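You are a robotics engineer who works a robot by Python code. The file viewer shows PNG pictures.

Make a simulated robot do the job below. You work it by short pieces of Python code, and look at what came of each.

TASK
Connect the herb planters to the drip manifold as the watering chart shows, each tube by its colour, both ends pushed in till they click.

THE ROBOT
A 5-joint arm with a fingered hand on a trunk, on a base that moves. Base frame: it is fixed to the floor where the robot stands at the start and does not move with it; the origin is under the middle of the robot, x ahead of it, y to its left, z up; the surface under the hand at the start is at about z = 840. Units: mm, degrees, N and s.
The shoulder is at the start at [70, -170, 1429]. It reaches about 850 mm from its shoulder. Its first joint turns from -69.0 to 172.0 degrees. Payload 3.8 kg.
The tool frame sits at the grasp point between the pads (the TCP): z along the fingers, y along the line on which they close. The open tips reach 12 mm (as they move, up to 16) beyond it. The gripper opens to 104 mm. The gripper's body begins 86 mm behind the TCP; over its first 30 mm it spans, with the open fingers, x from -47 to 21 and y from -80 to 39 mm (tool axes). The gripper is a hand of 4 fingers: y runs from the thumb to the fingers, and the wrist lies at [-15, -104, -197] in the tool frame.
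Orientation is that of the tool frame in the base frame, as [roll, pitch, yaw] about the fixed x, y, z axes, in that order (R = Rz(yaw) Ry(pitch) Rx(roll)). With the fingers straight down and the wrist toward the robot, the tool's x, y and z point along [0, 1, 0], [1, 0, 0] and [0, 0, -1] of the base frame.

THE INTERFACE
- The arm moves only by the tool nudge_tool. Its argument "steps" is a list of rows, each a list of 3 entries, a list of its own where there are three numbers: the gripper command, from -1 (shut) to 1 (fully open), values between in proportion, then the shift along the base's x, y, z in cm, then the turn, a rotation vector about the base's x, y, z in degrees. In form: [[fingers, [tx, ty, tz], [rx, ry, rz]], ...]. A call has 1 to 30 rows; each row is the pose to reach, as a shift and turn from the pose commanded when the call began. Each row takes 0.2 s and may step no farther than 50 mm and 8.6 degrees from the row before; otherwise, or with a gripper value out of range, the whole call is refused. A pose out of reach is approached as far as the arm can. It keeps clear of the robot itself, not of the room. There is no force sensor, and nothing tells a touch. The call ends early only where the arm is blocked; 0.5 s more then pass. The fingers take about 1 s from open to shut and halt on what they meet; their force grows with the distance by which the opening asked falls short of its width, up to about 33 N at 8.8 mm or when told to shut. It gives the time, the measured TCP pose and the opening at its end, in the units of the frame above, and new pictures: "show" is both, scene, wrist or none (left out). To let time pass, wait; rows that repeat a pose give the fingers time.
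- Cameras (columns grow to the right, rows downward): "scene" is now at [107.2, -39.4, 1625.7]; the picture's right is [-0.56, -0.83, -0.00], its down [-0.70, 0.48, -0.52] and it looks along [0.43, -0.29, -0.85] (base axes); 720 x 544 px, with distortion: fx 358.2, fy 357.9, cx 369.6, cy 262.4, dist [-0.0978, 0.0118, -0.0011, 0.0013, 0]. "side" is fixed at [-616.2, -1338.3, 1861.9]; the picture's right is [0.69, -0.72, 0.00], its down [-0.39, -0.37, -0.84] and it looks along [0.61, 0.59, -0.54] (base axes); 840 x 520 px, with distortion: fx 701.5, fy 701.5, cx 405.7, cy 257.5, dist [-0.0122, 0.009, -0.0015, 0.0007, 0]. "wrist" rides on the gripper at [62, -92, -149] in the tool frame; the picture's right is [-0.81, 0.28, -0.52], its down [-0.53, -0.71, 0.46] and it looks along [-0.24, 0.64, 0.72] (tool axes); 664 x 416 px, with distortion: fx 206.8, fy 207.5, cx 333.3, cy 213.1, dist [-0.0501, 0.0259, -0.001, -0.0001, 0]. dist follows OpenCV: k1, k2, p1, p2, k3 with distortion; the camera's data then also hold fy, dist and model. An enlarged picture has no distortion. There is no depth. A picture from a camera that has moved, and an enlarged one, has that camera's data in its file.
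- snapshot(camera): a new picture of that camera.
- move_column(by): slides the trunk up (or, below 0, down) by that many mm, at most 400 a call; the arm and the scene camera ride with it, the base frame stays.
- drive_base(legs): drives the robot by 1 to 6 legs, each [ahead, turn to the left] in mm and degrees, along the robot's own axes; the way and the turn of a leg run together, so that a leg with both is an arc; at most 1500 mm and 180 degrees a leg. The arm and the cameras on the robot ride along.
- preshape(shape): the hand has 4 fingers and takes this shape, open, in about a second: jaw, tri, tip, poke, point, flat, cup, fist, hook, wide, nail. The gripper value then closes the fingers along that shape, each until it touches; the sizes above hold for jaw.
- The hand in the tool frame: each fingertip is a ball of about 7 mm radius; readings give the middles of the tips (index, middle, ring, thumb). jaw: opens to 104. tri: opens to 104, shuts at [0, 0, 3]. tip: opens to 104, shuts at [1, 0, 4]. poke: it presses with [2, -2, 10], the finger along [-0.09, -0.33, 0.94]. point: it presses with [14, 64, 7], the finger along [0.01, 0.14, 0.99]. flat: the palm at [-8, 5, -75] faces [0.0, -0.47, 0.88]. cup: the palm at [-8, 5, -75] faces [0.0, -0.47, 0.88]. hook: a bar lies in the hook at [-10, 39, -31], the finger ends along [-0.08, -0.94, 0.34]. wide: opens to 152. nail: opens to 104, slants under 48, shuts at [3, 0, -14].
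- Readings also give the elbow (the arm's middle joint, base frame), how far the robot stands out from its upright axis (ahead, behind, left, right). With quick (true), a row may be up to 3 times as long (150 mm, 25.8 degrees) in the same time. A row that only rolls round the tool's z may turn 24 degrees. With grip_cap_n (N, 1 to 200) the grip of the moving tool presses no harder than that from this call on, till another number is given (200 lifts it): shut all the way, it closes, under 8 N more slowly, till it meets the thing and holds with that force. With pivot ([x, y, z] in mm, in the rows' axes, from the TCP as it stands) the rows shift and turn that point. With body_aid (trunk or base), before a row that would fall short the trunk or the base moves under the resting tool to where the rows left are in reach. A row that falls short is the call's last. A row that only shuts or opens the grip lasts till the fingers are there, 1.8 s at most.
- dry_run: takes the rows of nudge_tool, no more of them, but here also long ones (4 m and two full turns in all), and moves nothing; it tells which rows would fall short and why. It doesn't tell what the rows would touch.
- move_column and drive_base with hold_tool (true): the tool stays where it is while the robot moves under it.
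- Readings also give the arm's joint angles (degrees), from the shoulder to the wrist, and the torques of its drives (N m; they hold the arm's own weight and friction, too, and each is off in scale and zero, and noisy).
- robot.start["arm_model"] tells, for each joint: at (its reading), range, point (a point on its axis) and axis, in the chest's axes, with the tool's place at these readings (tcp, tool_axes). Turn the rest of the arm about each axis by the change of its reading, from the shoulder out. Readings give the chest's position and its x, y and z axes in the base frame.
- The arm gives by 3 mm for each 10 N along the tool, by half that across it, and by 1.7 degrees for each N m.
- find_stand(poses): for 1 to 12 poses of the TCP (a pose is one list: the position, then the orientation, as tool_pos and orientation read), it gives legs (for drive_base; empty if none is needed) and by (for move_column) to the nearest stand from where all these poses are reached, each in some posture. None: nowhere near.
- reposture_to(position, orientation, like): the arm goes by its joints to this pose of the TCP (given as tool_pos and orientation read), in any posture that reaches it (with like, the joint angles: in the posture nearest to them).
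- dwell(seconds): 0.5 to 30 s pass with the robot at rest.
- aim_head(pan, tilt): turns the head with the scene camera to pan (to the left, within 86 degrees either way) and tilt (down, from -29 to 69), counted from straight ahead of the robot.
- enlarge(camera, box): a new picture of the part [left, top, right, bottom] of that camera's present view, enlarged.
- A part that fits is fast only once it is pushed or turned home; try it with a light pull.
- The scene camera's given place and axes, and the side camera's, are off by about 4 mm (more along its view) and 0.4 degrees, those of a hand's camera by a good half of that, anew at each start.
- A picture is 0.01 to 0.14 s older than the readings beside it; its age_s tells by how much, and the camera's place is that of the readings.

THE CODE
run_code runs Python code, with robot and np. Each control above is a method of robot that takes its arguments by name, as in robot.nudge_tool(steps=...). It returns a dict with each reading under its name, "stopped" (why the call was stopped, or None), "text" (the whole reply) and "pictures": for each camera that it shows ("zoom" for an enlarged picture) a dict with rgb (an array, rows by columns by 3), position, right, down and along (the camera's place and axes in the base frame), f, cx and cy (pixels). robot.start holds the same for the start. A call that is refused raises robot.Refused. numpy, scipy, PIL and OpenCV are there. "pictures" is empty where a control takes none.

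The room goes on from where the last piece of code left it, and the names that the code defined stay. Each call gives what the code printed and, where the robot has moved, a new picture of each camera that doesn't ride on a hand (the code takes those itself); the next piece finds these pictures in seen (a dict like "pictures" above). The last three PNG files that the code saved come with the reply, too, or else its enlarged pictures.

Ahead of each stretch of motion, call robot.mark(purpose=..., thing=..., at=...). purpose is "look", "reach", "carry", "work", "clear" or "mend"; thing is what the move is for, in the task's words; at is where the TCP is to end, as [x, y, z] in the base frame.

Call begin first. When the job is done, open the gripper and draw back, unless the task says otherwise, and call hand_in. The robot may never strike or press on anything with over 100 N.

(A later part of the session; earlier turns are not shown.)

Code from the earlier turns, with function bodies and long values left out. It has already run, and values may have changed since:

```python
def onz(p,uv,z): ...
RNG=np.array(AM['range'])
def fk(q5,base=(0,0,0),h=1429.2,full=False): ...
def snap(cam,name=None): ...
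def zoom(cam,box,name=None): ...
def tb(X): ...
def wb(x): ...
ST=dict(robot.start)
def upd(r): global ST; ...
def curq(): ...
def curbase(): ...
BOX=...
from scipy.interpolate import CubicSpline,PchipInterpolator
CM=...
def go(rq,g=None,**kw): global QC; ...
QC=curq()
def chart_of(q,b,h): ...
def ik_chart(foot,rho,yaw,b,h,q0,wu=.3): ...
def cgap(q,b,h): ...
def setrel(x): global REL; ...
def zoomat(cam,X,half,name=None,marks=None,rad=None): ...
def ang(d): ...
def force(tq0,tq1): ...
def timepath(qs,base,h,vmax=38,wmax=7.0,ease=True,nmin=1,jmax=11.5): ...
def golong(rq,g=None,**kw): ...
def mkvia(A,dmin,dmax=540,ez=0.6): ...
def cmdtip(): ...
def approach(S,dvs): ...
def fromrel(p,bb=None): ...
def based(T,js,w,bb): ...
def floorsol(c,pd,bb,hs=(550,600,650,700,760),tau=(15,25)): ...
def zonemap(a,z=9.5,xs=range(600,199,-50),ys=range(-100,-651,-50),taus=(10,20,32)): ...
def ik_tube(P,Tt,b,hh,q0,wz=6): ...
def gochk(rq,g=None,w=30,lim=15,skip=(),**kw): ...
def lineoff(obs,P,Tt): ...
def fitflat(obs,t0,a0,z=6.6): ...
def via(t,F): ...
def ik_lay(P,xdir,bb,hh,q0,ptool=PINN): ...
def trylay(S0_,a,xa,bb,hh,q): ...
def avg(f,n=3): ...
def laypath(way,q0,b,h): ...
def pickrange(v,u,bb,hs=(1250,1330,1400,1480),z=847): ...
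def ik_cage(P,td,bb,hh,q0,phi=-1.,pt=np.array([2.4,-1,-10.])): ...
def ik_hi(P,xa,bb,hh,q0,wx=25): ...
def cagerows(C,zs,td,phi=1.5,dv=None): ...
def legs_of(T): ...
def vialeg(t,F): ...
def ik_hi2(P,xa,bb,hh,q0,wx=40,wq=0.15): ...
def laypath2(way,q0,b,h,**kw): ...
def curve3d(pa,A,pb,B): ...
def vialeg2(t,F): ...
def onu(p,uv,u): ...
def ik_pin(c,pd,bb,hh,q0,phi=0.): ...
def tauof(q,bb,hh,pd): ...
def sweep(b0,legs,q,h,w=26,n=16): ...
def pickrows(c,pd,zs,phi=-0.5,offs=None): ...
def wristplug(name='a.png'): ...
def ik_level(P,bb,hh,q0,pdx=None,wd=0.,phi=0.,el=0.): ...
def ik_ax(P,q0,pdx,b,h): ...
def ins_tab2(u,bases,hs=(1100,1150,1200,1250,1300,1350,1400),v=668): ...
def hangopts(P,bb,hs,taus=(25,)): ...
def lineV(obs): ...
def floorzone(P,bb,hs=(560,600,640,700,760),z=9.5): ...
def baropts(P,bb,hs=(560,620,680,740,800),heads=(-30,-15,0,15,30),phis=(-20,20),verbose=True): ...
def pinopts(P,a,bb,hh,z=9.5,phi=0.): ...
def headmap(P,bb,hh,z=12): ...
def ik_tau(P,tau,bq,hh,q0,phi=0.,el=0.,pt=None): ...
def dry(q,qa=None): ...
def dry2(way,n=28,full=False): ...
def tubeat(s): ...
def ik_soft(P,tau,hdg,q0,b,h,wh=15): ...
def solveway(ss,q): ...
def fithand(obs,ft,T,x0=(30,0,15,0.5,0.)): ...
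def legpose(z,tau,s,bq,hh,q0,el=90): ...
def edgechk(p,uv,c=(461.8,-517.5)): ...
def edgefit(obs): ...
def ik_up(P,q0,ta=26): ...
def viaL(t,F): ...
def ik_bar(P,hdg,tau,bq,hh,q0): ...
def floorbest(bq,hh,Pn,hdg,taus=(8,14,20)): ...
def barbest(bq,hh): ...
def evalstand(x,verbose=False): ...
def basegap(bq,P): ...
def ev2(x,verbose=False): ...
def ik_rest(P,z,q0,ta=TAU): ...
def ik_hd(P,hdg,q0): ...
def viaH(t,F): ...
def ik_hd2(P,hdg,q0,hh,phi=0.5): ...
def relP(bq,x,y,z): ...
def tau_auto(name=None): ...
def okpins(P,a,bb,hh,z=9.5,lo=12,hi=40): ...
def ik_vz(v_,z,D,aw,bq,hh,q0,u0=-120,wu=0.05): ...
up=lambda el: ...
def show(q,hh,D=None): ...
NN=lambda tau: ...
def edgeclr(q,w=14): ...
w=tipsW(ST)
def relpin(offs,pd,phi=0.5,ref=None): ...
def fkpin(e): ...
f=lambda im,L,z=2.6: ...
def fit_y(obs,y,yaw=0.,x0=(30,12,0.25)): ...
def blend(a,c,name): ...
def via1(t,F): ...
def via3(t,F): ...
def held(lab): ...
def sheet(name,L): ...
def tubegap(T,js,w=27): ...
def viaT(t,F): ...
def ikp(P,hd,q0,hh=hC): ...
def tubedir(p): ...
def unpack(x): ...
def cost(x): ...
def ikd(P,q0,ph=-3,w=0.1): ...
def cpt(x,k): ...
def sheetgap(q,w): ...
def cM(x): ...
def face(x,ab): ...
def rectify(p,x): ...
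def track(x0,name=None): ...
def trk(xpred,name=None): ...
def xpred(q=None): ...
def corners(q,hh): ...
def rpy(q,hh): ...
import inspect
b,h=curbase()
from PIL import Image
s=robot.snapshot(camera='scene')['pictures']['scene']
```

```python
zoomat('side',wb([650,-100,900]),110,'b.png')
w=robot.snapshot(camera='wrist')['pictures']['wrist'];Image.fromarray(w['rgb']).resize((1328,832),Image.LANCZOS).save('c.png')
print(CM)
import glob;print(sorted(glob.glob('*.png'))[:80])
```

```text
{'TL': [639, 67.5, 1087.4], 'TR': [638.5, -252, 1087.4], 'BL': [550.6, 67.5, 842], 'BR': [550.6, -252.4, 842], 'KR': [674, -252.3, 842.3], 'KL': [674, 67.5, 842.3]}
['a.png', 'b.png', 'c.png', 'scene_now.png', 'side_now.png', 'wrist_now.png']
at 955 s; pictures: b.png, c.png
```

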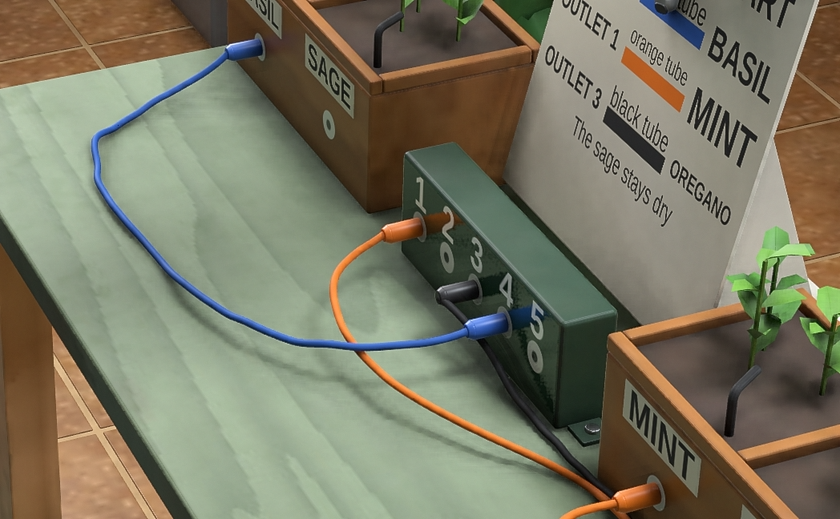

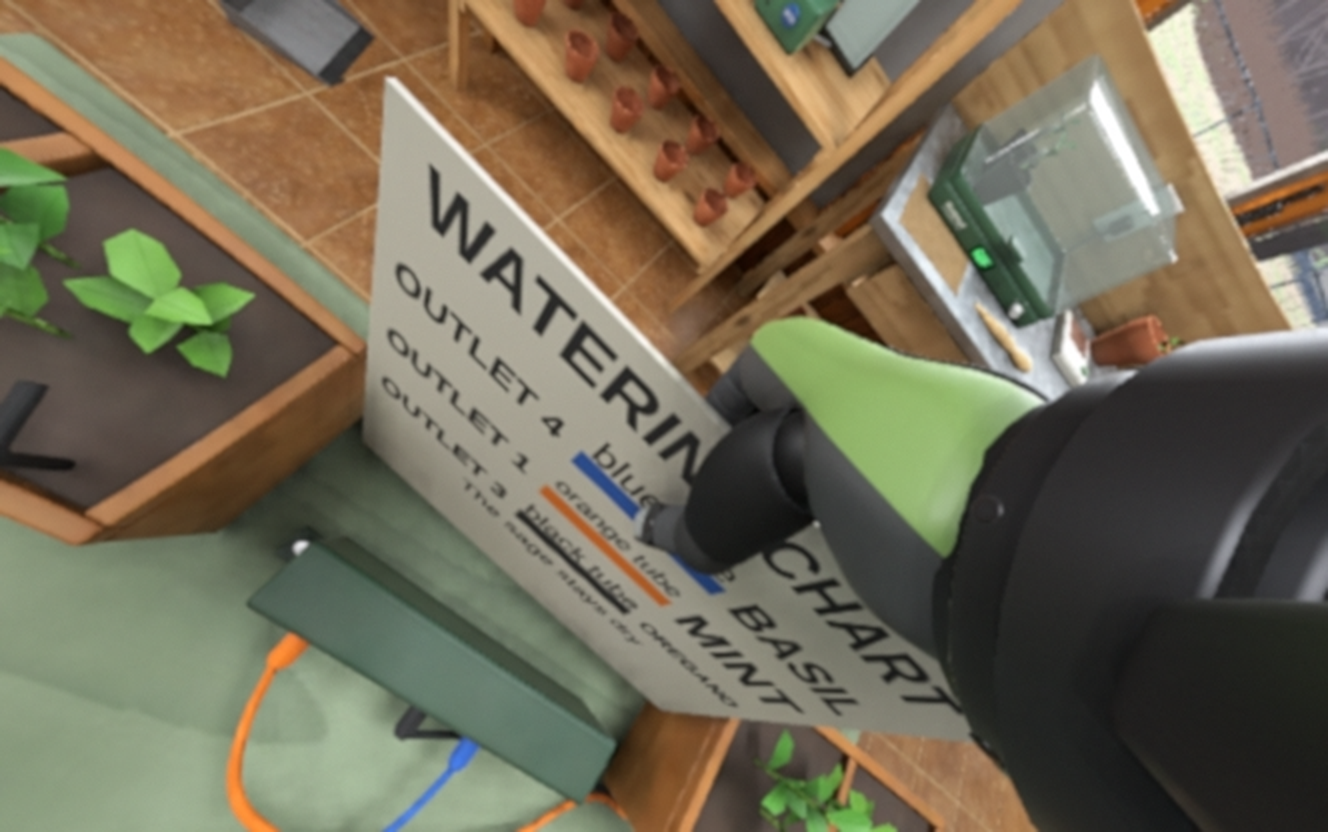

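```python
def carry2(q0,pts,b,h,n=50,wu=1.):
    pts=np.array(pts,float);d=np.r_[0,np.cumsum(np.linalg.norm(np.diff(pts[:,:3],axis=0),axis=1))];f=PchipInterpolator(d,pts);qs=[np.array(q0)]
    for s in np.linspace(0,d[-1],n)[1:]:
        w=f(s);q,e=ik_chart(w[:3],w[3],w[4],b,h,qs[-1],wu=wu);qs.append(q)
    return np.array(qs)
hh=1483
p0=chart_of(QC,b,hh)[0]
pts=[[*p0,3.5,-4.4],[700,-122,992,8,-3.5],[620,-122,990,12,-3],[580,-122,980,15,-2.7],[540,-121,965,15.5,-2.5],[495,-119,945,13,-2.2],[450,-115,922,9,-1.8],[405,-110,895,4,-1],[378,-107,870,1,-.5]]
Pc=carry2(QC,pts,b,hh)
for q in Pc[::3].tolist()+[Pc[-1].tolist()]:
    q=np.array(q);print(q.round(0),chart_of(q,b,hh)[0].round(0),rpy(q,hh),cgap(q,b,hh),corners(q,hh)[:,2].round(0))
for v in (378,420,470,528):
    for z in (841,):
        q,e=ik_chart(np.array([v,-107,z]),0,0,b,hh,Pc[-1],wu=1);print(v,q.round(1),chart_of(q,b,hh)[0].round(1),rpy(q,hh))
```

```text
[ 60.   2.  49. -89.  -8.] [ 773. -122.  992.] [-5.7 -3.5 -4.4] {'man': 80.4, 'plL': 27.1, 'plR': 54.1, 'table': 136.6} [ 977. 1007.  985. 1015.]
[ 52.   1.  67. -96.  -8.] [ 747. -121.  992.] [-5.7 -5.4 -3.9] {'man': 63.8, 'plL': 26.6, 'plR': 54.2, 'table': 136.6} [ 977. 1007.  989. 1019.]
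[  45.    1.   80. -102.   -8.] [ 721. -121.  992.] [-5.7 -7.  -3.5] {'man': 55.7, 'plL': 26.5, 'plR': 54.2, 'table': 136.7} [ 977. 1007.  992. 1023.]
[  40.    1.   91. -106.   -9.] [ 694. -121.  992.] [-5.7 -8.5 -3.2] {'man': 55.5, 'plL': 26.5, 'plR': 54.1, 'table': 136.7} [ 977. 1007.  995. 1026.]
[  35.    1.  101. -109.   -9.] [ 668. -121.  992.] [-5.7 -9.7 -3. ] {'man': 55.7, 'plL': 26.6, 'plR': 56.7, 'table': 136.6} [ 977. 1007.  998. 1028.]
[  30.    1.  109. -112.   -9.] [ 642. -121.  991.] [ -5.6 -10.9  -2.8] {'man': 60.1, 'plL': 31.1, 'plR': 60.8, 'table': 136.1} [ 976. 1006. 1000. 1030.]
[  26.    1.  118. -114.   -9.] [ 617. -121.  989.] [ -5.5 -12.5  -2.6] {'man': 64.3, 'plL': 35.5, 'plR': 64.6, 'table': 134.1} [ 974. 1003. 1001. 1030.]
[  19.    1.  127. -114.   -9.] [ 592. -121.  981.] [ -5.4 -14.9  -2.3] {'man': 66.2, 'plL': 37.4, 'plR': 66.0, 'table': 127.4} [ 967.  996. 1000. 1028.]
[  14.    1.  132. -114.   -9.] [ 566. -121.  974.] [ -5.3 -15.7  -2.2] {'man': 66.9, 'plL': 38.0, 'plR': 65.9, 'table': 119.9} [ 960.  987.  994. 1021.]
[  10.    0.  137. -114.  -10.] [ 542. -120.  966.] [ -5.2 -15.6  -2. ] {'man': 65.9, 'plL': 37.4, 'plR': 65.4, 'table': 112.2} [ 952.  979.  986. 1013.]
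[   6.    0.  139. -114.  -10.] [ 518. -119.  955.] [ -5.  -14.8  -1.9] {'man': 65.3, 'plL': 44.7, 'plR': 70.0, 'table': 102.3} [ 942.  969.  974. 1000.]
[   3.   -0.  140. -113.  -10.] [ 494. -118.  945.] [ -4.9 -13.   -1.8] {'man': 73.0, 'plL': 62.5, 'plR': 81.2, 'table': 91.5} [932. 958. 960. 986.]
[  -0.   -0.  141. -113.  -10.] [ 471. -116.  933.] [ -4.7 -11.1  -1.7] {'man': 88.2, 'plL': 84.7, 'plR': 98.2, 'table': 80.3} [920. 946. 944. 970.]
[  -3.   -1.  141. -112.  -10.] [ 448. -114.  921.] [-4.5 -8.9 -1.5] {'man': 108.2, 'plL': 107.1, 'plR': 118.5, 'table': 68.5} [908. 933. 928. 952.]
[  -5.   -1.  140. -112.  -10.] [ 425. -111.  908.] [-4.3 -6.3 -1.2] {'man': 131.2, 'plL': 130.1, 'plR': 139.6, 'table': 56.5} [896. 920. 910. 934.]
[  -8.   -2.  139. -111.  -10.] [ 403. -109.  894.] [-4.2 -3.9 -0.9] {'man': 153.2, 'plL': 152.2, 'plR': 159.6, 'table': 44.3} [882. 905. 891. 914.]
[ -11.   -2.  137. -108.  -11.] [ 384. -107.  876.] [-4.  -1.7 -0.6] {'man': 173.0, 'plL': 172.3, 'plR': 177.9, 'table': 27.0} [865. 888. 869. 891.]
[ -11.   -2.  136. -107.  -11.] [ 378. -106.  870.] [-4.  -1.  -0.5] {'man': 179.2, 'plL': 178.6, 'plR': 183.6, 'table': 20.0} [859. 881. 861. 883.]
378 [ -12.7   -2.1  130.8 -101.2  -11.3] [ 378.  -106.1  841. ] [-4.1 -0.  -0. ]
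420 [  -5.4   -1.8  124.2 -101.9  -11. ] [ 420.  -106.1  841. ] [-4.3 -0.  -0. ]
470 [   2.9   -1.4  115.3 -101.2  -10.7] [ 469.9 -106.1  841. ] [-4.5 -0.  -0. ]
528 [ 12.1  -1.1 103.5 -98.7 -10.5] [ 527.9 -106.1  841. ] [-4.8 -0.  -0. ]
at 955 s; pictures: none, as the robot has not moved
```

```python
robot.mark(purpose='carry',thing='watering chart',at=wb([598,-107,1032]).round(0).tolist())
r=robot.move_column(by=121);upd(r)
b,h=curbase();print(b,h,curq(),QC)
x4=trk(xpred(),'a.png');print('pred',chart_of(QC,b,h)[0],rpy(QC,h))
zoomat('side',wb([760,-120,1050]),130,'b.png')
```

```text
(131.6, -12.7, np.float64(-21.26622890854453)) 1483.3 [ 60.    1.5  49.7 -89.1  -8.8] [ 60.3   1.5  49.  -88.7  -7.8]
n [291, 267, 78] rms 0.35 foot [ 769.6 -115.6  991.7] roll,pitch,yaw [-1.8 -4.2  0.3]
   corners {'BL': [769, 44, 989], 'BR': [770, -276, 999], 'KL': [892, 45, 998], 'KR': [893, -275, 1008]}
   corrected foot [ 774.5 -114.9  989.9] [-1.9 -4.2  0.6]
pred [ 772.3 -122.7  992.3] [-5.7 -3.5 -4.4]
at 957 s; pictures: scene, side, a.png, b.png
```

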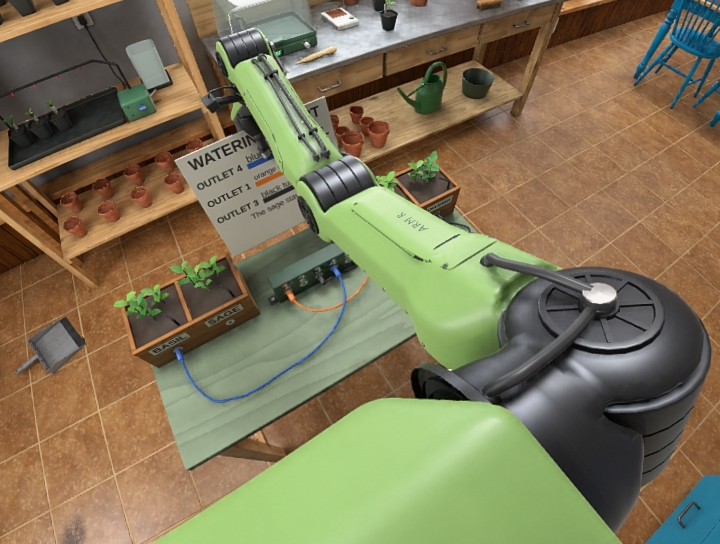

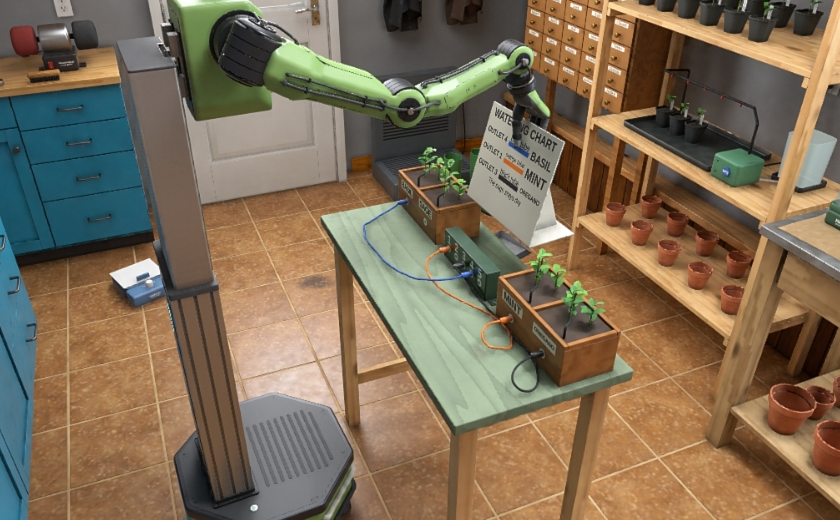

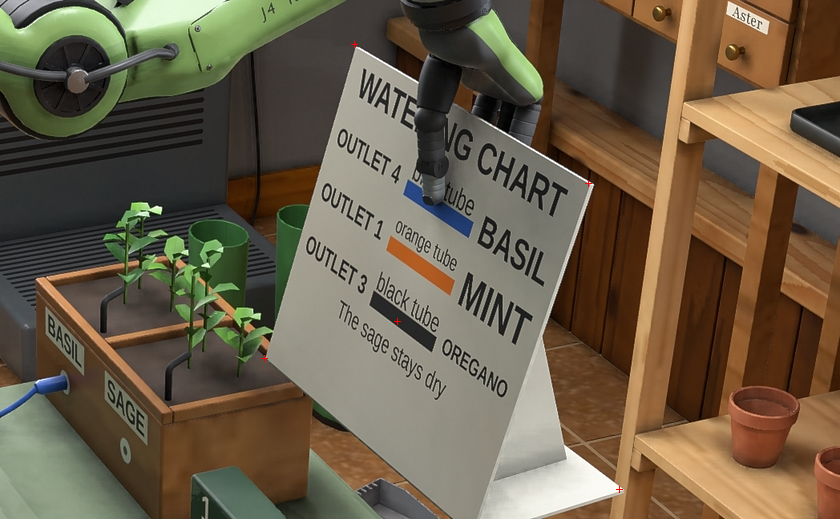

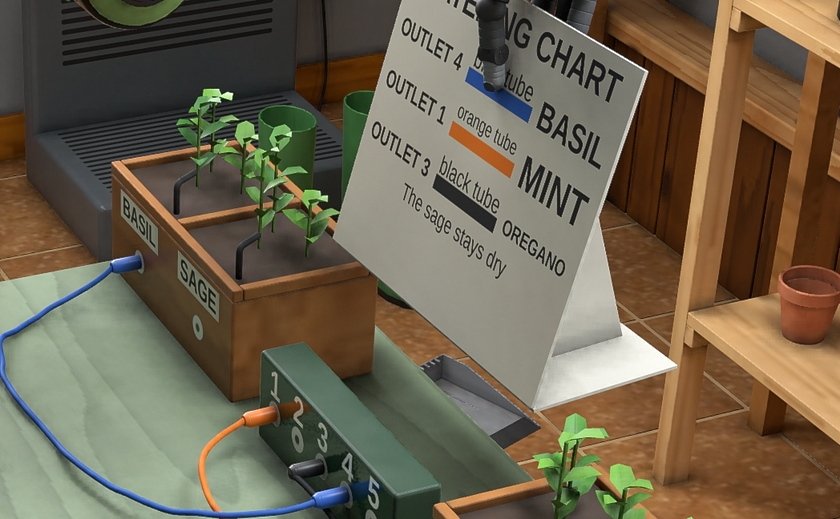

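```python
setrel(x4);b,h=curbase()
p0=chart_of(QC,b,h)[0]
pts=[[*p0,4.2,.6],[700,-118,992,8,0],[620,-118,990,12,0],[580,-118,980,15,0],[540,-117,965,15.5,0],[495,-115,945,13,0],[450,-112,922,9,0],[405,-108,893,4,0],[380,-106,866,1,0]]
Pc=carry2(QC,pts,b,h)
for q in Pc[::3].tolist()+[Pc[-1].tolist()]:
    q=np.array(q);print(q.round(0),chart_of(q,b,h)[0].round(0),rpy(q,h),cgap(q,b,h),corners(q,h)[:,2].round(0))
rc=timepath(Pc,b,h,vmax=20,wmax=3.5,jmax=6);print(len(rc))
```

```text
n in tool [-0.122, 0.993, -0.011] z in tool [0.062, 0.018, 0.998] foot [ 774.5 -114.9  989.9] tcp in chart [ 71.6  -1.6 192.2]
[ 60.   2.  49. -89.  -8.] [ 774. -115.  990.] [-1.9 -4.2  0.6] {'man': 78.7, 'plL': 30.6, 'plR': 44.6, 'table': 144.5} [ 984.  995.  994. 1004.]
[ 52.   2.  66. -96.  -7.] [ 748. -116.  991.] [-2.  -5.5  0.3] {'man': 66.5, 'plL': 31.8, 'plR': 45.5, 'table': 145.4} [ 985.  997.  997. 1009.]
[  46.    2.   79. -102.   -7.] [ 722. -117.  992.] [-2.1 -6.9  0.1] {'man': 62.5, 'plL': 32.6, 'plR': 46.0, 'table': 145.8} [ 986.  998. 1001. 1013.]
[  41.    2.   90. -106.   -7.] [ 696. -118.  992.] [-2.2 -8.2  0.1] {'man': 62.6, 'plL': 32.7, 'plR': 46.1, 'table': 145.9} [ 986.  998. 1004. 1016.]
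[  36.    2.   99. -110.   -7.] [ 669. -118.  992.] [-2.2 -9.5  0.1] {'man': 63.5, 'plL': 34.2, 'plR': 47.7, 'table': 145.6} [ 986.  998. 1006. 1018.]
[  31.    2.  108. -113.   -7.] [ 643. -118.  991.] [ -2.2 -10.7   0.1] {'man': 67.8, 'plL': 38.0, 'plR': 51.5, 'table': 144.9} [ 985.  997. 1008. 1020.]
[  26.    2.  117. -114.   -7.] [ 619. -118.  986.] [ -2.2 -12.7   0.2] {'man': 69.1, 'plL': 39.4, 'plR': 52.8, 'table': 140.0} [ 980.  992. 1007. 1019.]
[  19.    2.  126. -114.   -6.] [ 594. -117.  979.] [ -2.1 -15.3   0.2] {'man': 71.2, 'plL': 41.8, 'plR': 54.7, 'table': 133.0} [ 973.  985. 1006. 1017.]
[  14.    2.  132. -114.   -6.] [ 568. -117.  971.] [ -2.  -16.1   0.2] {'man': 72.2, 'plL': 43.1, 'plR': 55.5, 'table': 125.5} [ 966.  977. 1000. 1011.]
[  10.    2.  136. -114.   -6.] [ 543. -117.  963.] [ -1.9 -16.1   0.2] {'man': 71.7, 'plL': 43.2, 'plR': 55.1, 'table': 118.0} [ 958.  968.  992. 1003.]
[   6.    2.  139. -114.   -6.] [ 518. -116.  954.] [ -1.7 -15.1   0.2] {'man': 72.6, 'plL': 51.7, 'plR': 60.1, 'table': 109.0} [949. 959. 981. 991.]
[   3.    1.  140. -114.   -6.] [ 494. -115.  943.] [ -1.6 -13.3   0.1] {'man': 80.0, 'plL': 68.4, 'plR': 73.3, 'table': 98.7} [939. 948. 967. 976.]
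[   1.    1.  141. -114.   -6.] [ 471. -113.  932.] [ -1.4 -11.1   0.1] {'man': 94.3, 'plL': 89.9, 'plR': 92.6, 'table': 88.3} [928. 936. 952. 960.]
[  -2.    1.  141. -114.   -6.] [ 447. -112.  921.] [-1.2 -8.7  0.1] {'man': 112.7, 'plL': 112.0, 'plR': 114.4, 'table': 77.0} [917. 924. 936. 943.]
[  -5.    1.  140. -113.   -6.] [ 425. -110.  907.] [-1.  -6.3  0. ] {'man': 134.1, 'plL': 134.1, 'plR': 136.4, 'table': 65.0} [904. 910. 918. 924.]
[  -7.    0.  139. -111.   -6.] [ 404. -108.  892.] [-0.9 -3.8  0. ] {'man': 154.6, 'plL': 154.6, 'plR': 156.9, 'table': 51.7} [889. 894. 898. 903.]
[ -10.    0.  136. -108.   -6.] [ 385. -106.  873.] [-0.7 -1.7  0. ] {'man': 172.6, 'plL': 172.5, 'plR': 174.8, 'table': 32.6} [871. 875. 875. 879.]
[ -11.    0.  135. -107.   -6.] [ 380. -106.  866.] [-0.7 -1.   0. ] {'man': 178.0, 'plL': 178.0, 'plR': 180.2, 'table': 25.1} [864. 868. 866. 870.]
26
at 957 s; pictures: none, as the robot has not moved
```

```python
r=go(rc,g=-1,grip_cap_n=18)
b,h=curbase();print(b,h)
x5=trk(xpred(),'a.png');print('pred',chart_of(QC,b,h)[0],rpy(QC,h))
zoomat('side',wb([520,-120,900]),110,'b.png')
tq5=np.array(ST['joint torques'])
```

```text
t 962.3 tcp(tab) [ 445.7 -105.1 1061.8] w 0.0 q [ -10.8    0.1  135.8 -107.6   -6.8] base(tab) [124.9  42. ] th 2.23 h 1482.7 | fk err [ 0.8  0.  -0.9] [-0.1 -0.1  0. ]
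  q-QC [-0.   0.   0.5 -0.4 -1. ] lag(tab) [-0.9 -0.8  2. ]
(131.3, -11.3, np.float64(-21.26622890854453)) 1482.7
n [263, 219, 79] rms 0.42 foot [ 379.1 -111.   869.3] roll,pitch,yaw [-1.8 -1.9 -0.5]
   corners {'BL': [381, 49, 866], 'BR': [378, -271, 876], 'KL': [504, 48, 871], 'KR': [501, -272, 881]}
   corrected foot [ 383.9 -110.4  867.4] [-1.8 -1.9 -0.2]
pred [ 379.2 -104.7  865.4] [-0.7 -1.   0. ]
at 962 s; pictures: scene, side, a.png, b.png
```

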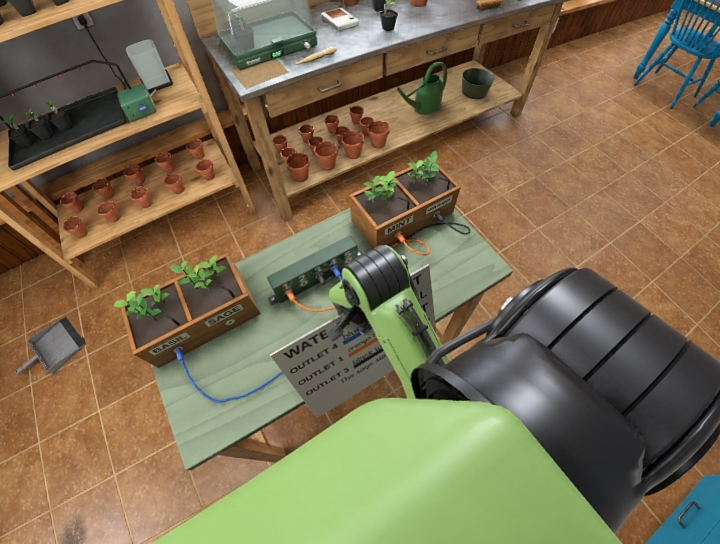

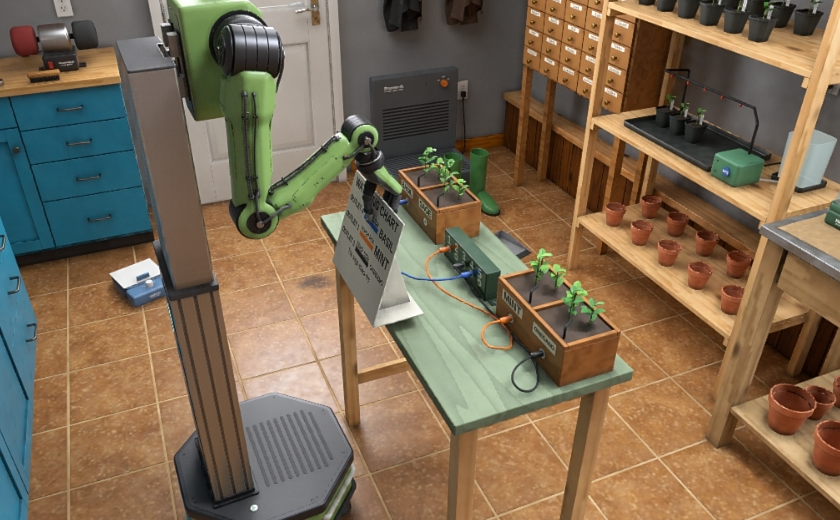

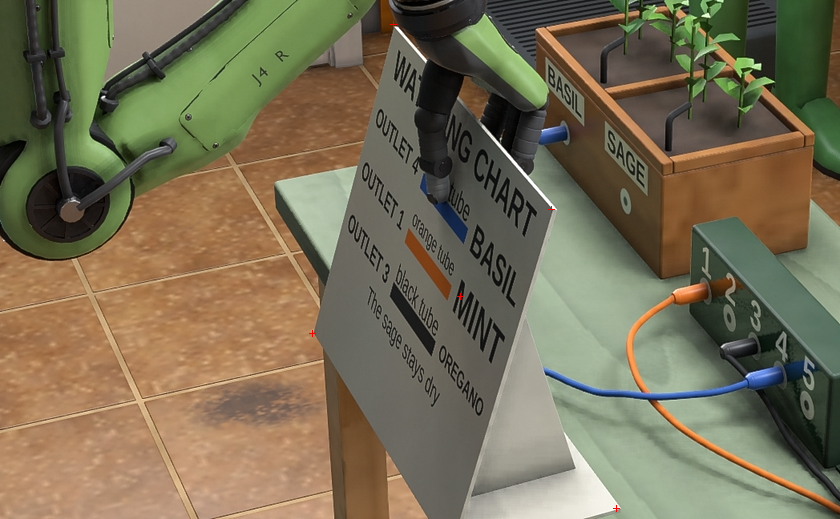

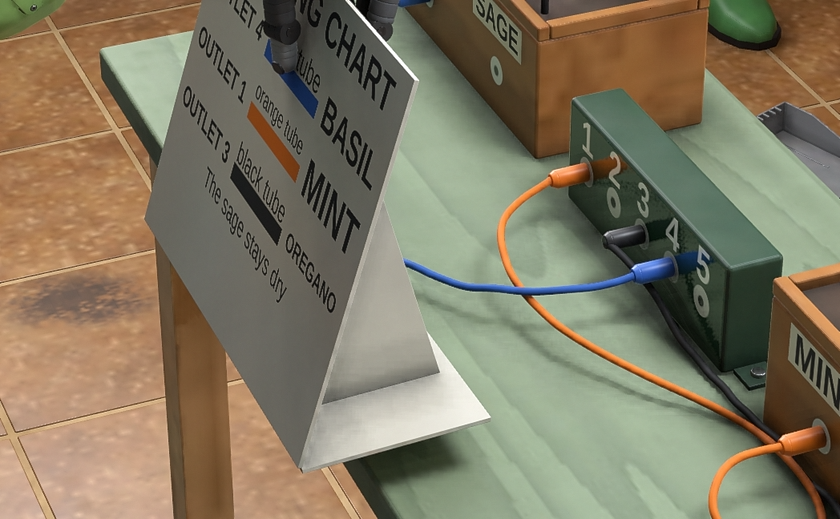

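```python
setrel(x5);b,h=curbase()
p0=chart_of(QC,b,h)[0]
pts=[[*p0,1.9,-.2],[380,-110,853,1.3,0],[379,-110,841.5,.8,0]]
Pd=carry2(QC,pts,b,h,n=15)
for q in Pd[::4].tolist()+[Pd[-1].tolist()]:
    q=np.array(q);print(q.round(1),chart_of(q,b,h)[0].round(0),rpy(q,h),corners(q,h)[:,2].round(0))
rd=timepath(Pd,b,h,vmax=6,wmax=2,jmax=3);print(len(rd))
r=go(rd,g=-1,grip_cap_n=18)
print('F',tb(force(tq5,ST['joint torques'])))
x6=trk(xpred(),'a.png');print('pred',chart_of(QC,*curbase())[0],rpy(QC,h))
zoomat('side',wb([500,-200,860]),70,'b.png')
zoomat('scene',wb([500,40,860]),90,'c.png')
```

```text
n in tool [-0.133, 0.991, -0.026] z in tool [0.043, 0.032, 0.999] foot [ 383.9 -110.4  867.4] tcp in chart [ 69.9   0.5 189.3]
[ -10.8    0.1  135.3 -107.2   -5.8] [ 384. -110.  867.] [-1.8 -1.9 -0.2] [862. 873. 866. 877.]
[ -11.5   -0.   134.2 -105.8   -6. ] [ 381. -110.  860.] [-1.8 -1.6 -0. ] [855. 865. 859. 869.]
[ -12.    -0.1  133.  -104.3   -6. ] [ 380. -110.  853.] [-1.8 -1.3  0. ] [848. 858. 851. 861.]
[ -12.4   -0.1  131.6 -102.9   -6. ] [ 379. -110.  845.] [-1.8 -1.   0. ] [840. 850. 842. 852.]
[ -12.5   -0.1  130.8 -102.2   -6. ] [ 379. -110.  842.] [-1.8 -0.8  0. ] [836. 847. 838. 848.]
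7
t 964.2 tcp(tab) [ 444.1 -103.6 1033.7] w 0.0 q [ -12.6   -0.2  131.2 -102.4   -6.9] base(tab) [125.   41.9] th 2.23 h 1482.7 | fk err [ 1.1  0.2 -0.8] [ 0. -0.  0.]
  q-QC [-0.1 -0.1  0.4 -0.2 -0.9] lag(tab) [-1.2  0.2  1.3]
F [ 0.2 -0.6  0.6]
n [160, 194, 64] rms 0.47 foot [376.8 -98.9 841.9] roll,pitch,yaw [-0.4 -1.4 -5.3]
   corners {'BL': [391, 60, 843], 'BR': [362, -258, 845], 'KL': [514, 49, 846], 'KR': [485, -270, 848]}
   corrected foot [381.6 -98.2 840.1] [-0.5 -1.4 -5. ]
pred [ 379.  -109.7  841.5] [-1.8 -0.8  0. ]
at 964 s; pictures: scene, side, a.png, b.png, c.png
```

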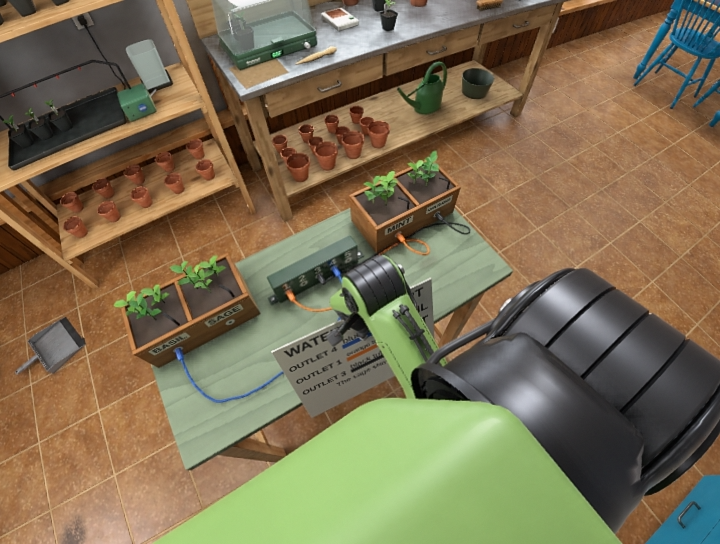

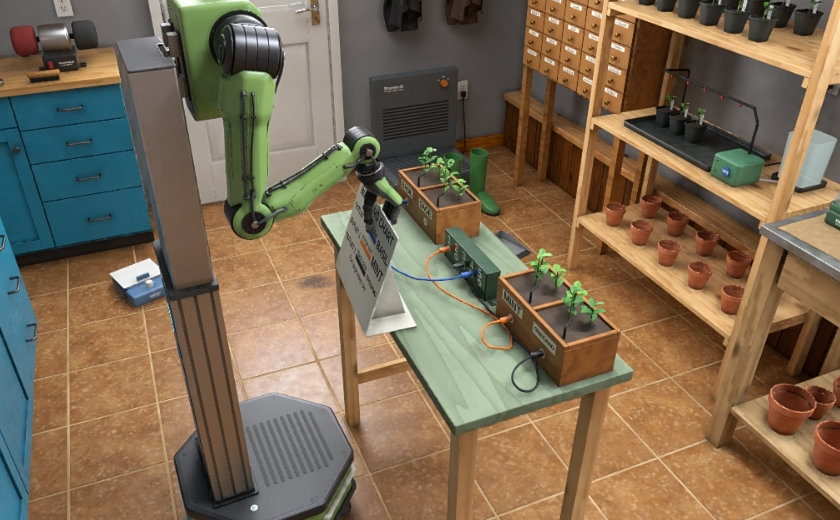

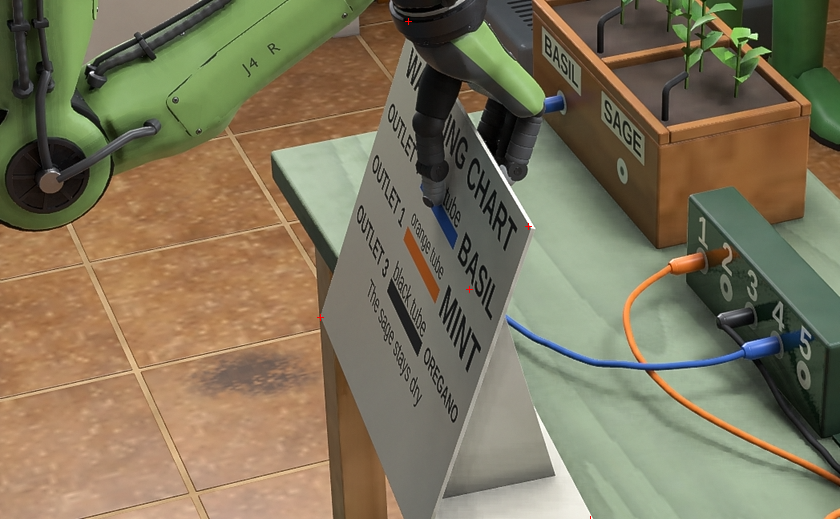

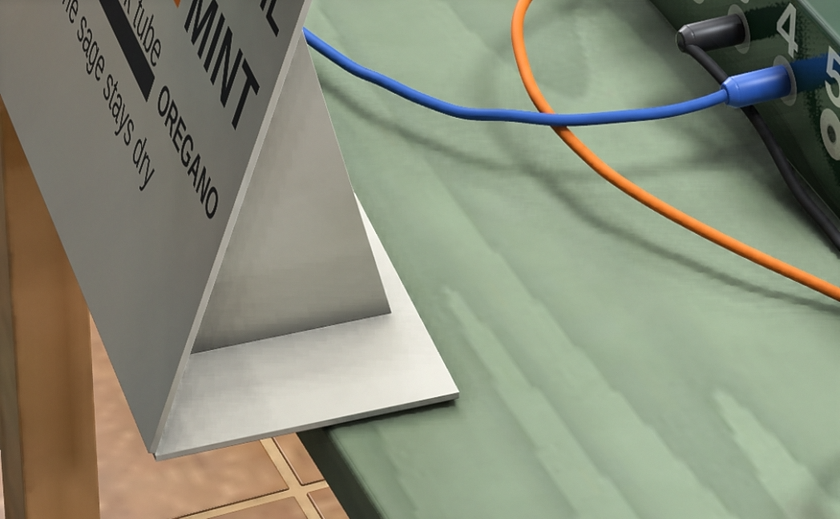

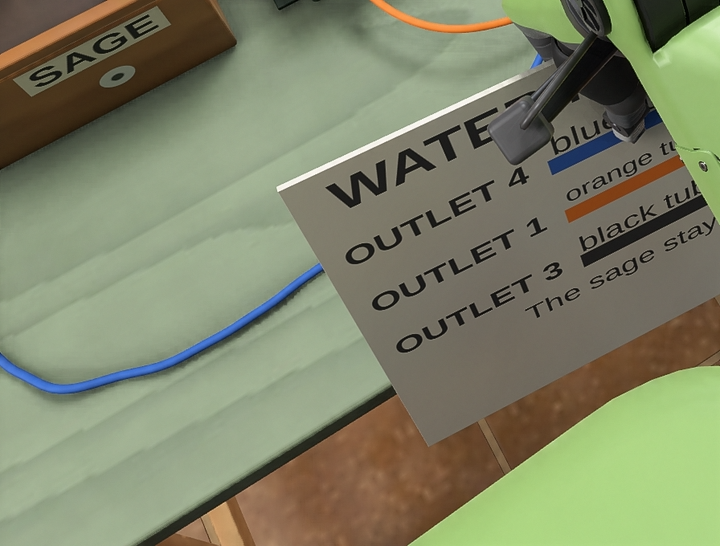

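```python
zc=zoomat('scene',wb([500,40,860]),90)
for px in [(322,268),(280,293),(230,328),(170,364),(120,377),(65,388),(10,362)]:
    print(px,tb(onz(zc,px,843)).round(0))
for k in CM: print(k,tb(cpt(x6,k)).round(1))
w=snap('wrist');Image.fromarray(w['rgb']).resize((1328,832),Image.LANCZOS).save('a.png')
```

```text
(322, 268) [517.  68. 843.]
(280, 293) [517.  96. 843.]
(230, 328) [514. 130. 843.]
(170, 364) [514. 168. 843.]
(120, 377) [523. 196. 843.]
(65, 388) [534. 225. 843.]
(10, 362) [565. 248. 843.]
TL [ 477.4   55.6 1088.5]
TR [ 449.1 -262.6 1090.8]
BL [395.5  61.  840.9]
BR [ 367.6 -257.7  843.2]
KR [ 490.5 -268.3  846.7]
KL [518.3  50.3 844.3]
at 964 s; pictures: a.png
```

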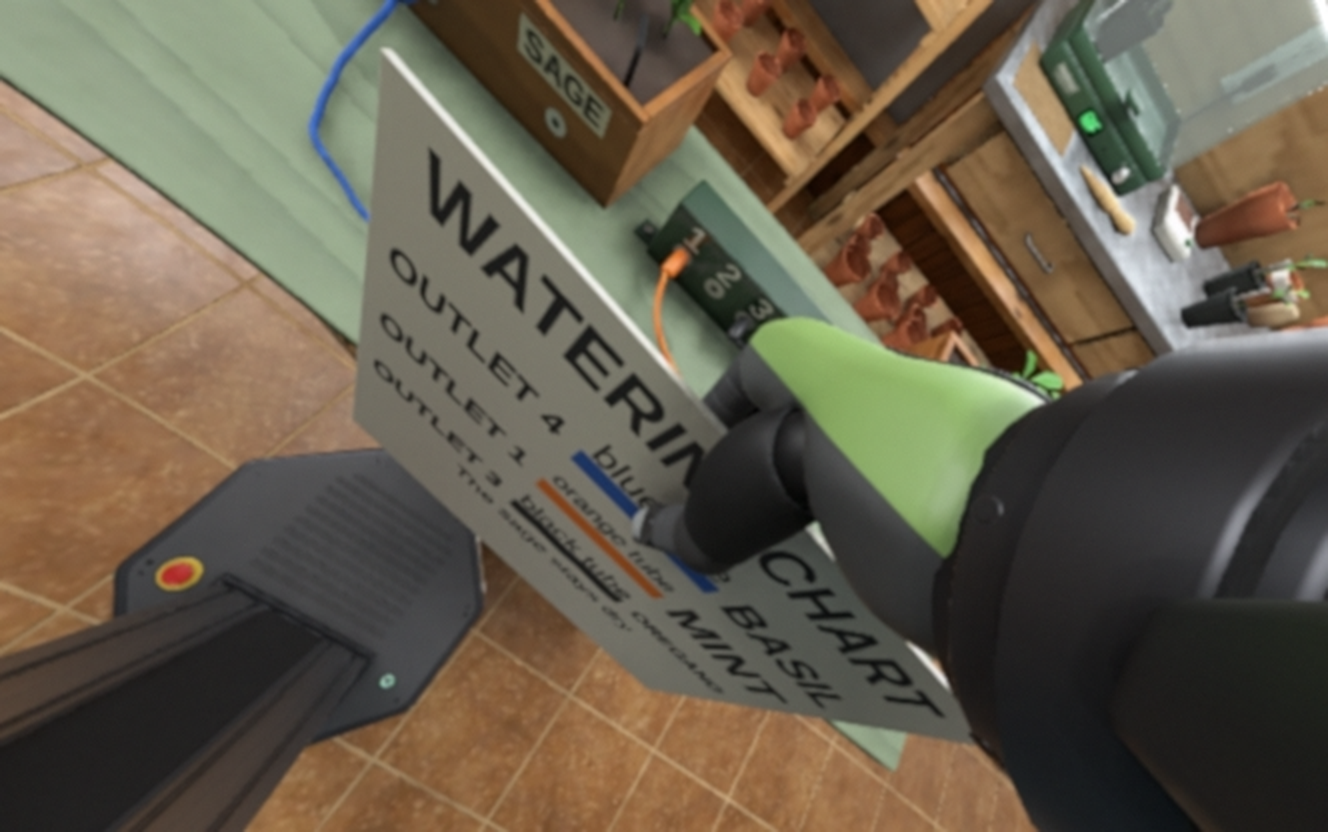

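```python
robot.mark(purpose='carry',thing='watering chart',at=wb([595,-104,1034]).round(0).tolist())
b,h=curbase();p0=chart_of(QC,b,h)[0]
Pd=carry2(QC,[[*p0,.8,0],[415,-111,841.8,.8,.5],[450,-112,842,.8,1]],b,h,n=20)
rd=timepath(Pd,b,h,vmax=8,wmax=2,jmax=3);print(len(rd))
r=go(rd,g=-1,grip_cap_n=18)
print('F',tb(force(tq5,ST['joint torques'])))
xp=xpred();xp[5]-=4;x7=trk(xp,'a.png');print('pred',chart_of(QC,*curbase())[0],rpy(QC,h))
zoomat('side',wb([570,-130,880]),80,'b.png')
zoomat('scene',wb([560,40,860]),90,'c.png')
```

```text
11
t 966.7 tcp(tab) [ 514.9 -103.5 1035.6] w 0.0 q [  -0.2    0.1  119.7 -103.3   -7.9] base(tab) [122.9  43.2] th 2.23 h 1483.1 | fk err [ 0.5  1.7 -0.1] [-0.1 -0.   0. ]
  q-QC [ 0.1  0.   0.6 -0.6 -0.9] lag(tab) [-0.5 -0.6  3.1]
F [-2.3 -1.1  3.5]
n [192, 242, 88] rms 0.49 foot [426.3 -98.2 852.9] roll,pitch,yaw [ 0.4  4.8 -3.5]
   corners {'BL': [436, 61, 856], 'BR': [417, -258, 854], 'KL': [559, 54, 845], 'KR': [539, -265, 844]}
   corrected foot [431.1 -97.5 851. ] [ 0.3  4.8 -3.2]
pred [ 447.9 -110.3  842.4] [-2.3 -0.8  1. ]
at 967 s; pictures: scene, side, a.png, b.png, c.png
```

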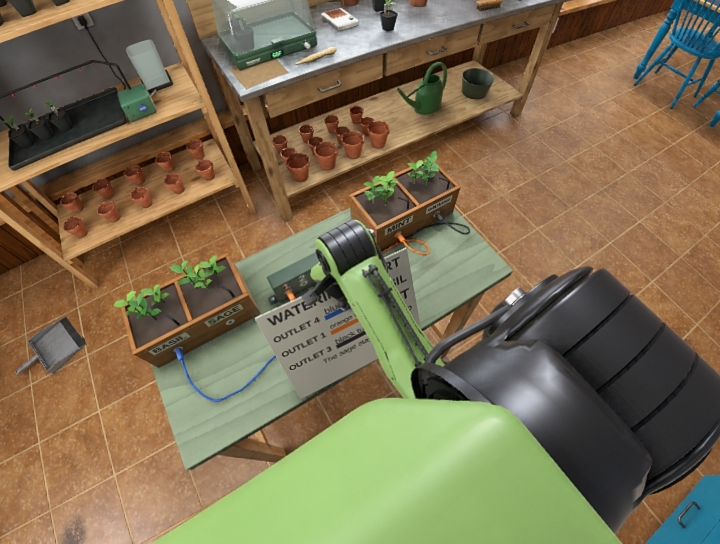

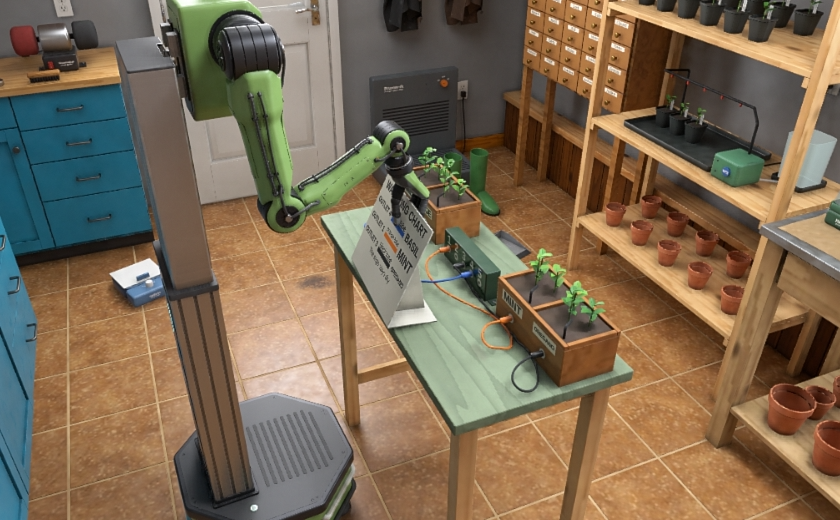

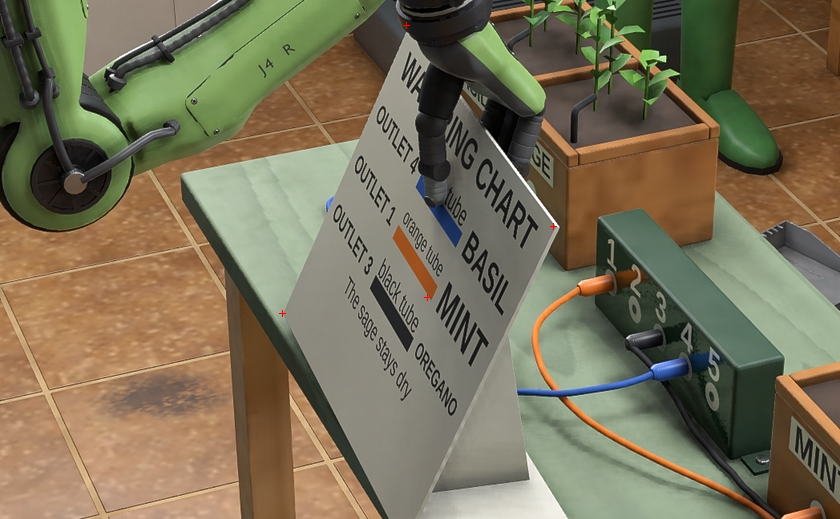

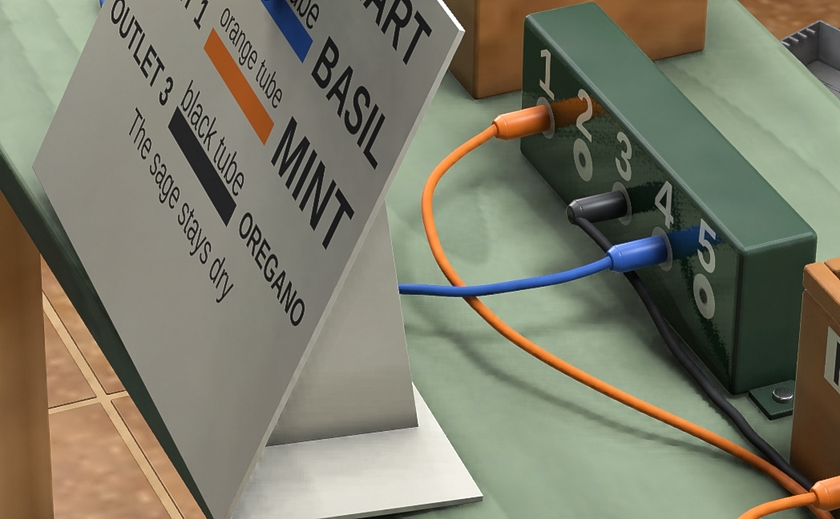

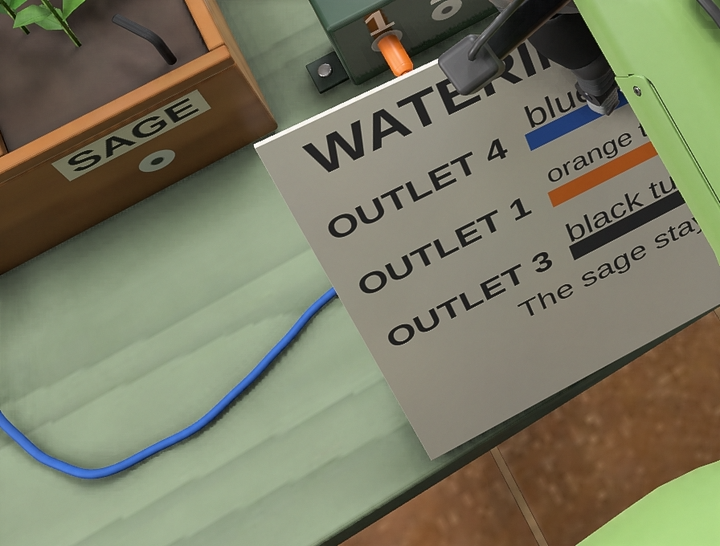

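```python
setrel(x7);b,h=curbase();p0=chart_of(QC,b,h)[0]
Pd=carry2(QC,[[*p0,-4.8,-3.2],[439,-98,848.5,-2,-2.8],[452,-99,842.2,1,-2],[485,-100,842,1.2,-1.5]],b,h,n=25)
for q in Pd[::4]:
    print(q.round(1),chart_of(q,b,h)[0].round(0),rpy(q,h),corners(q,h)[:,2].round(1),tb(fk(q,b,h)[:3,3]).round(1))
```

```text
n in tool [-0.176, 0.981, 0.076] z in tool [0.124, -0.055, 0.991] foot [431.1 -97.5 851. ] tcp in chart [ 68.5   1.8 187.8]
[  -0.3    0.1  119.1 -102.7   -7. ] [431. -98. 851.] [ 0.3  4.8 -3.2] [851.6 850.5 841.2 840. ] [ 515.1 -101.1 1032.4]
[ -2.4   0.1 121.4 -99.7  -7.5] [440. -98. 848.] [ 0.4  1.7 -2.7] [849.2 847.1 845.4 843.3] [ 514.1 -101.1 1033.8]
[ -4.   -0.  122.2 -96.7  -8.1] [448. -99. 843.] [ 0.4 -0.6 -2.2] [844.4 842.  845.6 843.3] [ 514.8 -101.  1031.7]
[ -3.2  -0.  121.2 -96.   -8.5] [457. -99. 842.] [ 0.3 -1.1 -1.9] [843.1 841.1 845.4 843.4] [ 521.9 -100.8 1031.2]
[ -1.8  -0.  119.7 -95.8  -8.7] [ 466. -100.  842.] [ 0.3 -1.1 -1.7] [842.8 841.3 845.3 843.7] [ 530.6 -100.7 1031.2]
[ -0.3   0.  118.  -95.6  -8.8] [ 475. -100.  842.] [ 0.2 -1.2 -1.5] [842.6 841.4 845.1 844. ] [ 539.9 -100.6 1031.2]
[  1.3   0.  116.3 -95.4  -8.9] [ 485. -100.  842.] [ 0.1 -1.2 -1.5] [842.4 841.6 845.  844.2] [ 549.6 -100.5 1031.2]
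at 967 s; pictures: none, as the robot has not moved
```

```python
rd=timepath(Pd,b,h,vmax=7,wmax=1.8,jmax=3);print(len(rd))
r=go(rd,g=-1,grip_cap_n=18)
print('F',tb(force(tq5,ST['joint torques'])))
xp=xpred();x8=trk(xp,'a.png');print('pred',chart_of(QC,*curbase())[0],rpy(QC,h))
zoomat('side',wb([600,-130,880]),80,'b.png')
zoomat('scene',wb([600,80,860]),90,'c.png')
```

```text
10
t 969.2 tcp(tab) [ 549.1 -102.2 1032.5] w 0.0 q [  1.1  -0.1 116.9 -95.7  -9.7] base(tab) [124.4  40.8] th 2.23 h 1482.8 | fk err [ 0.7 -0.4  0.5] [-0.  -0.  -0.1]
  q-QC [-0.2 -0.1  0.6 -0.3 -0.8] lag(tab) [-1.3  0.4  2.1]
F [-2.4  1.   0.3]
n [283, 235, 100] rms 0.34 foot [ 476.7 -103.1  842.3] roll,pitch,yaw [ 0.3 -0.   0.9]
   corners {'BL': [474, 57, 845], 'BR': [479, -263, 843], 'KL': [598, 59, 846], 'KR': [603, -261, 844]}
   corrected foot [ 481.5 -102.5  840.5] [ 0.2 -0.1  1.2]
pred [ 486.6 -102.4  841.7] [ 0.1 -1.2 -1.5]
at 969 s; pictures: scene, side, a.png, b.png, c.png
```

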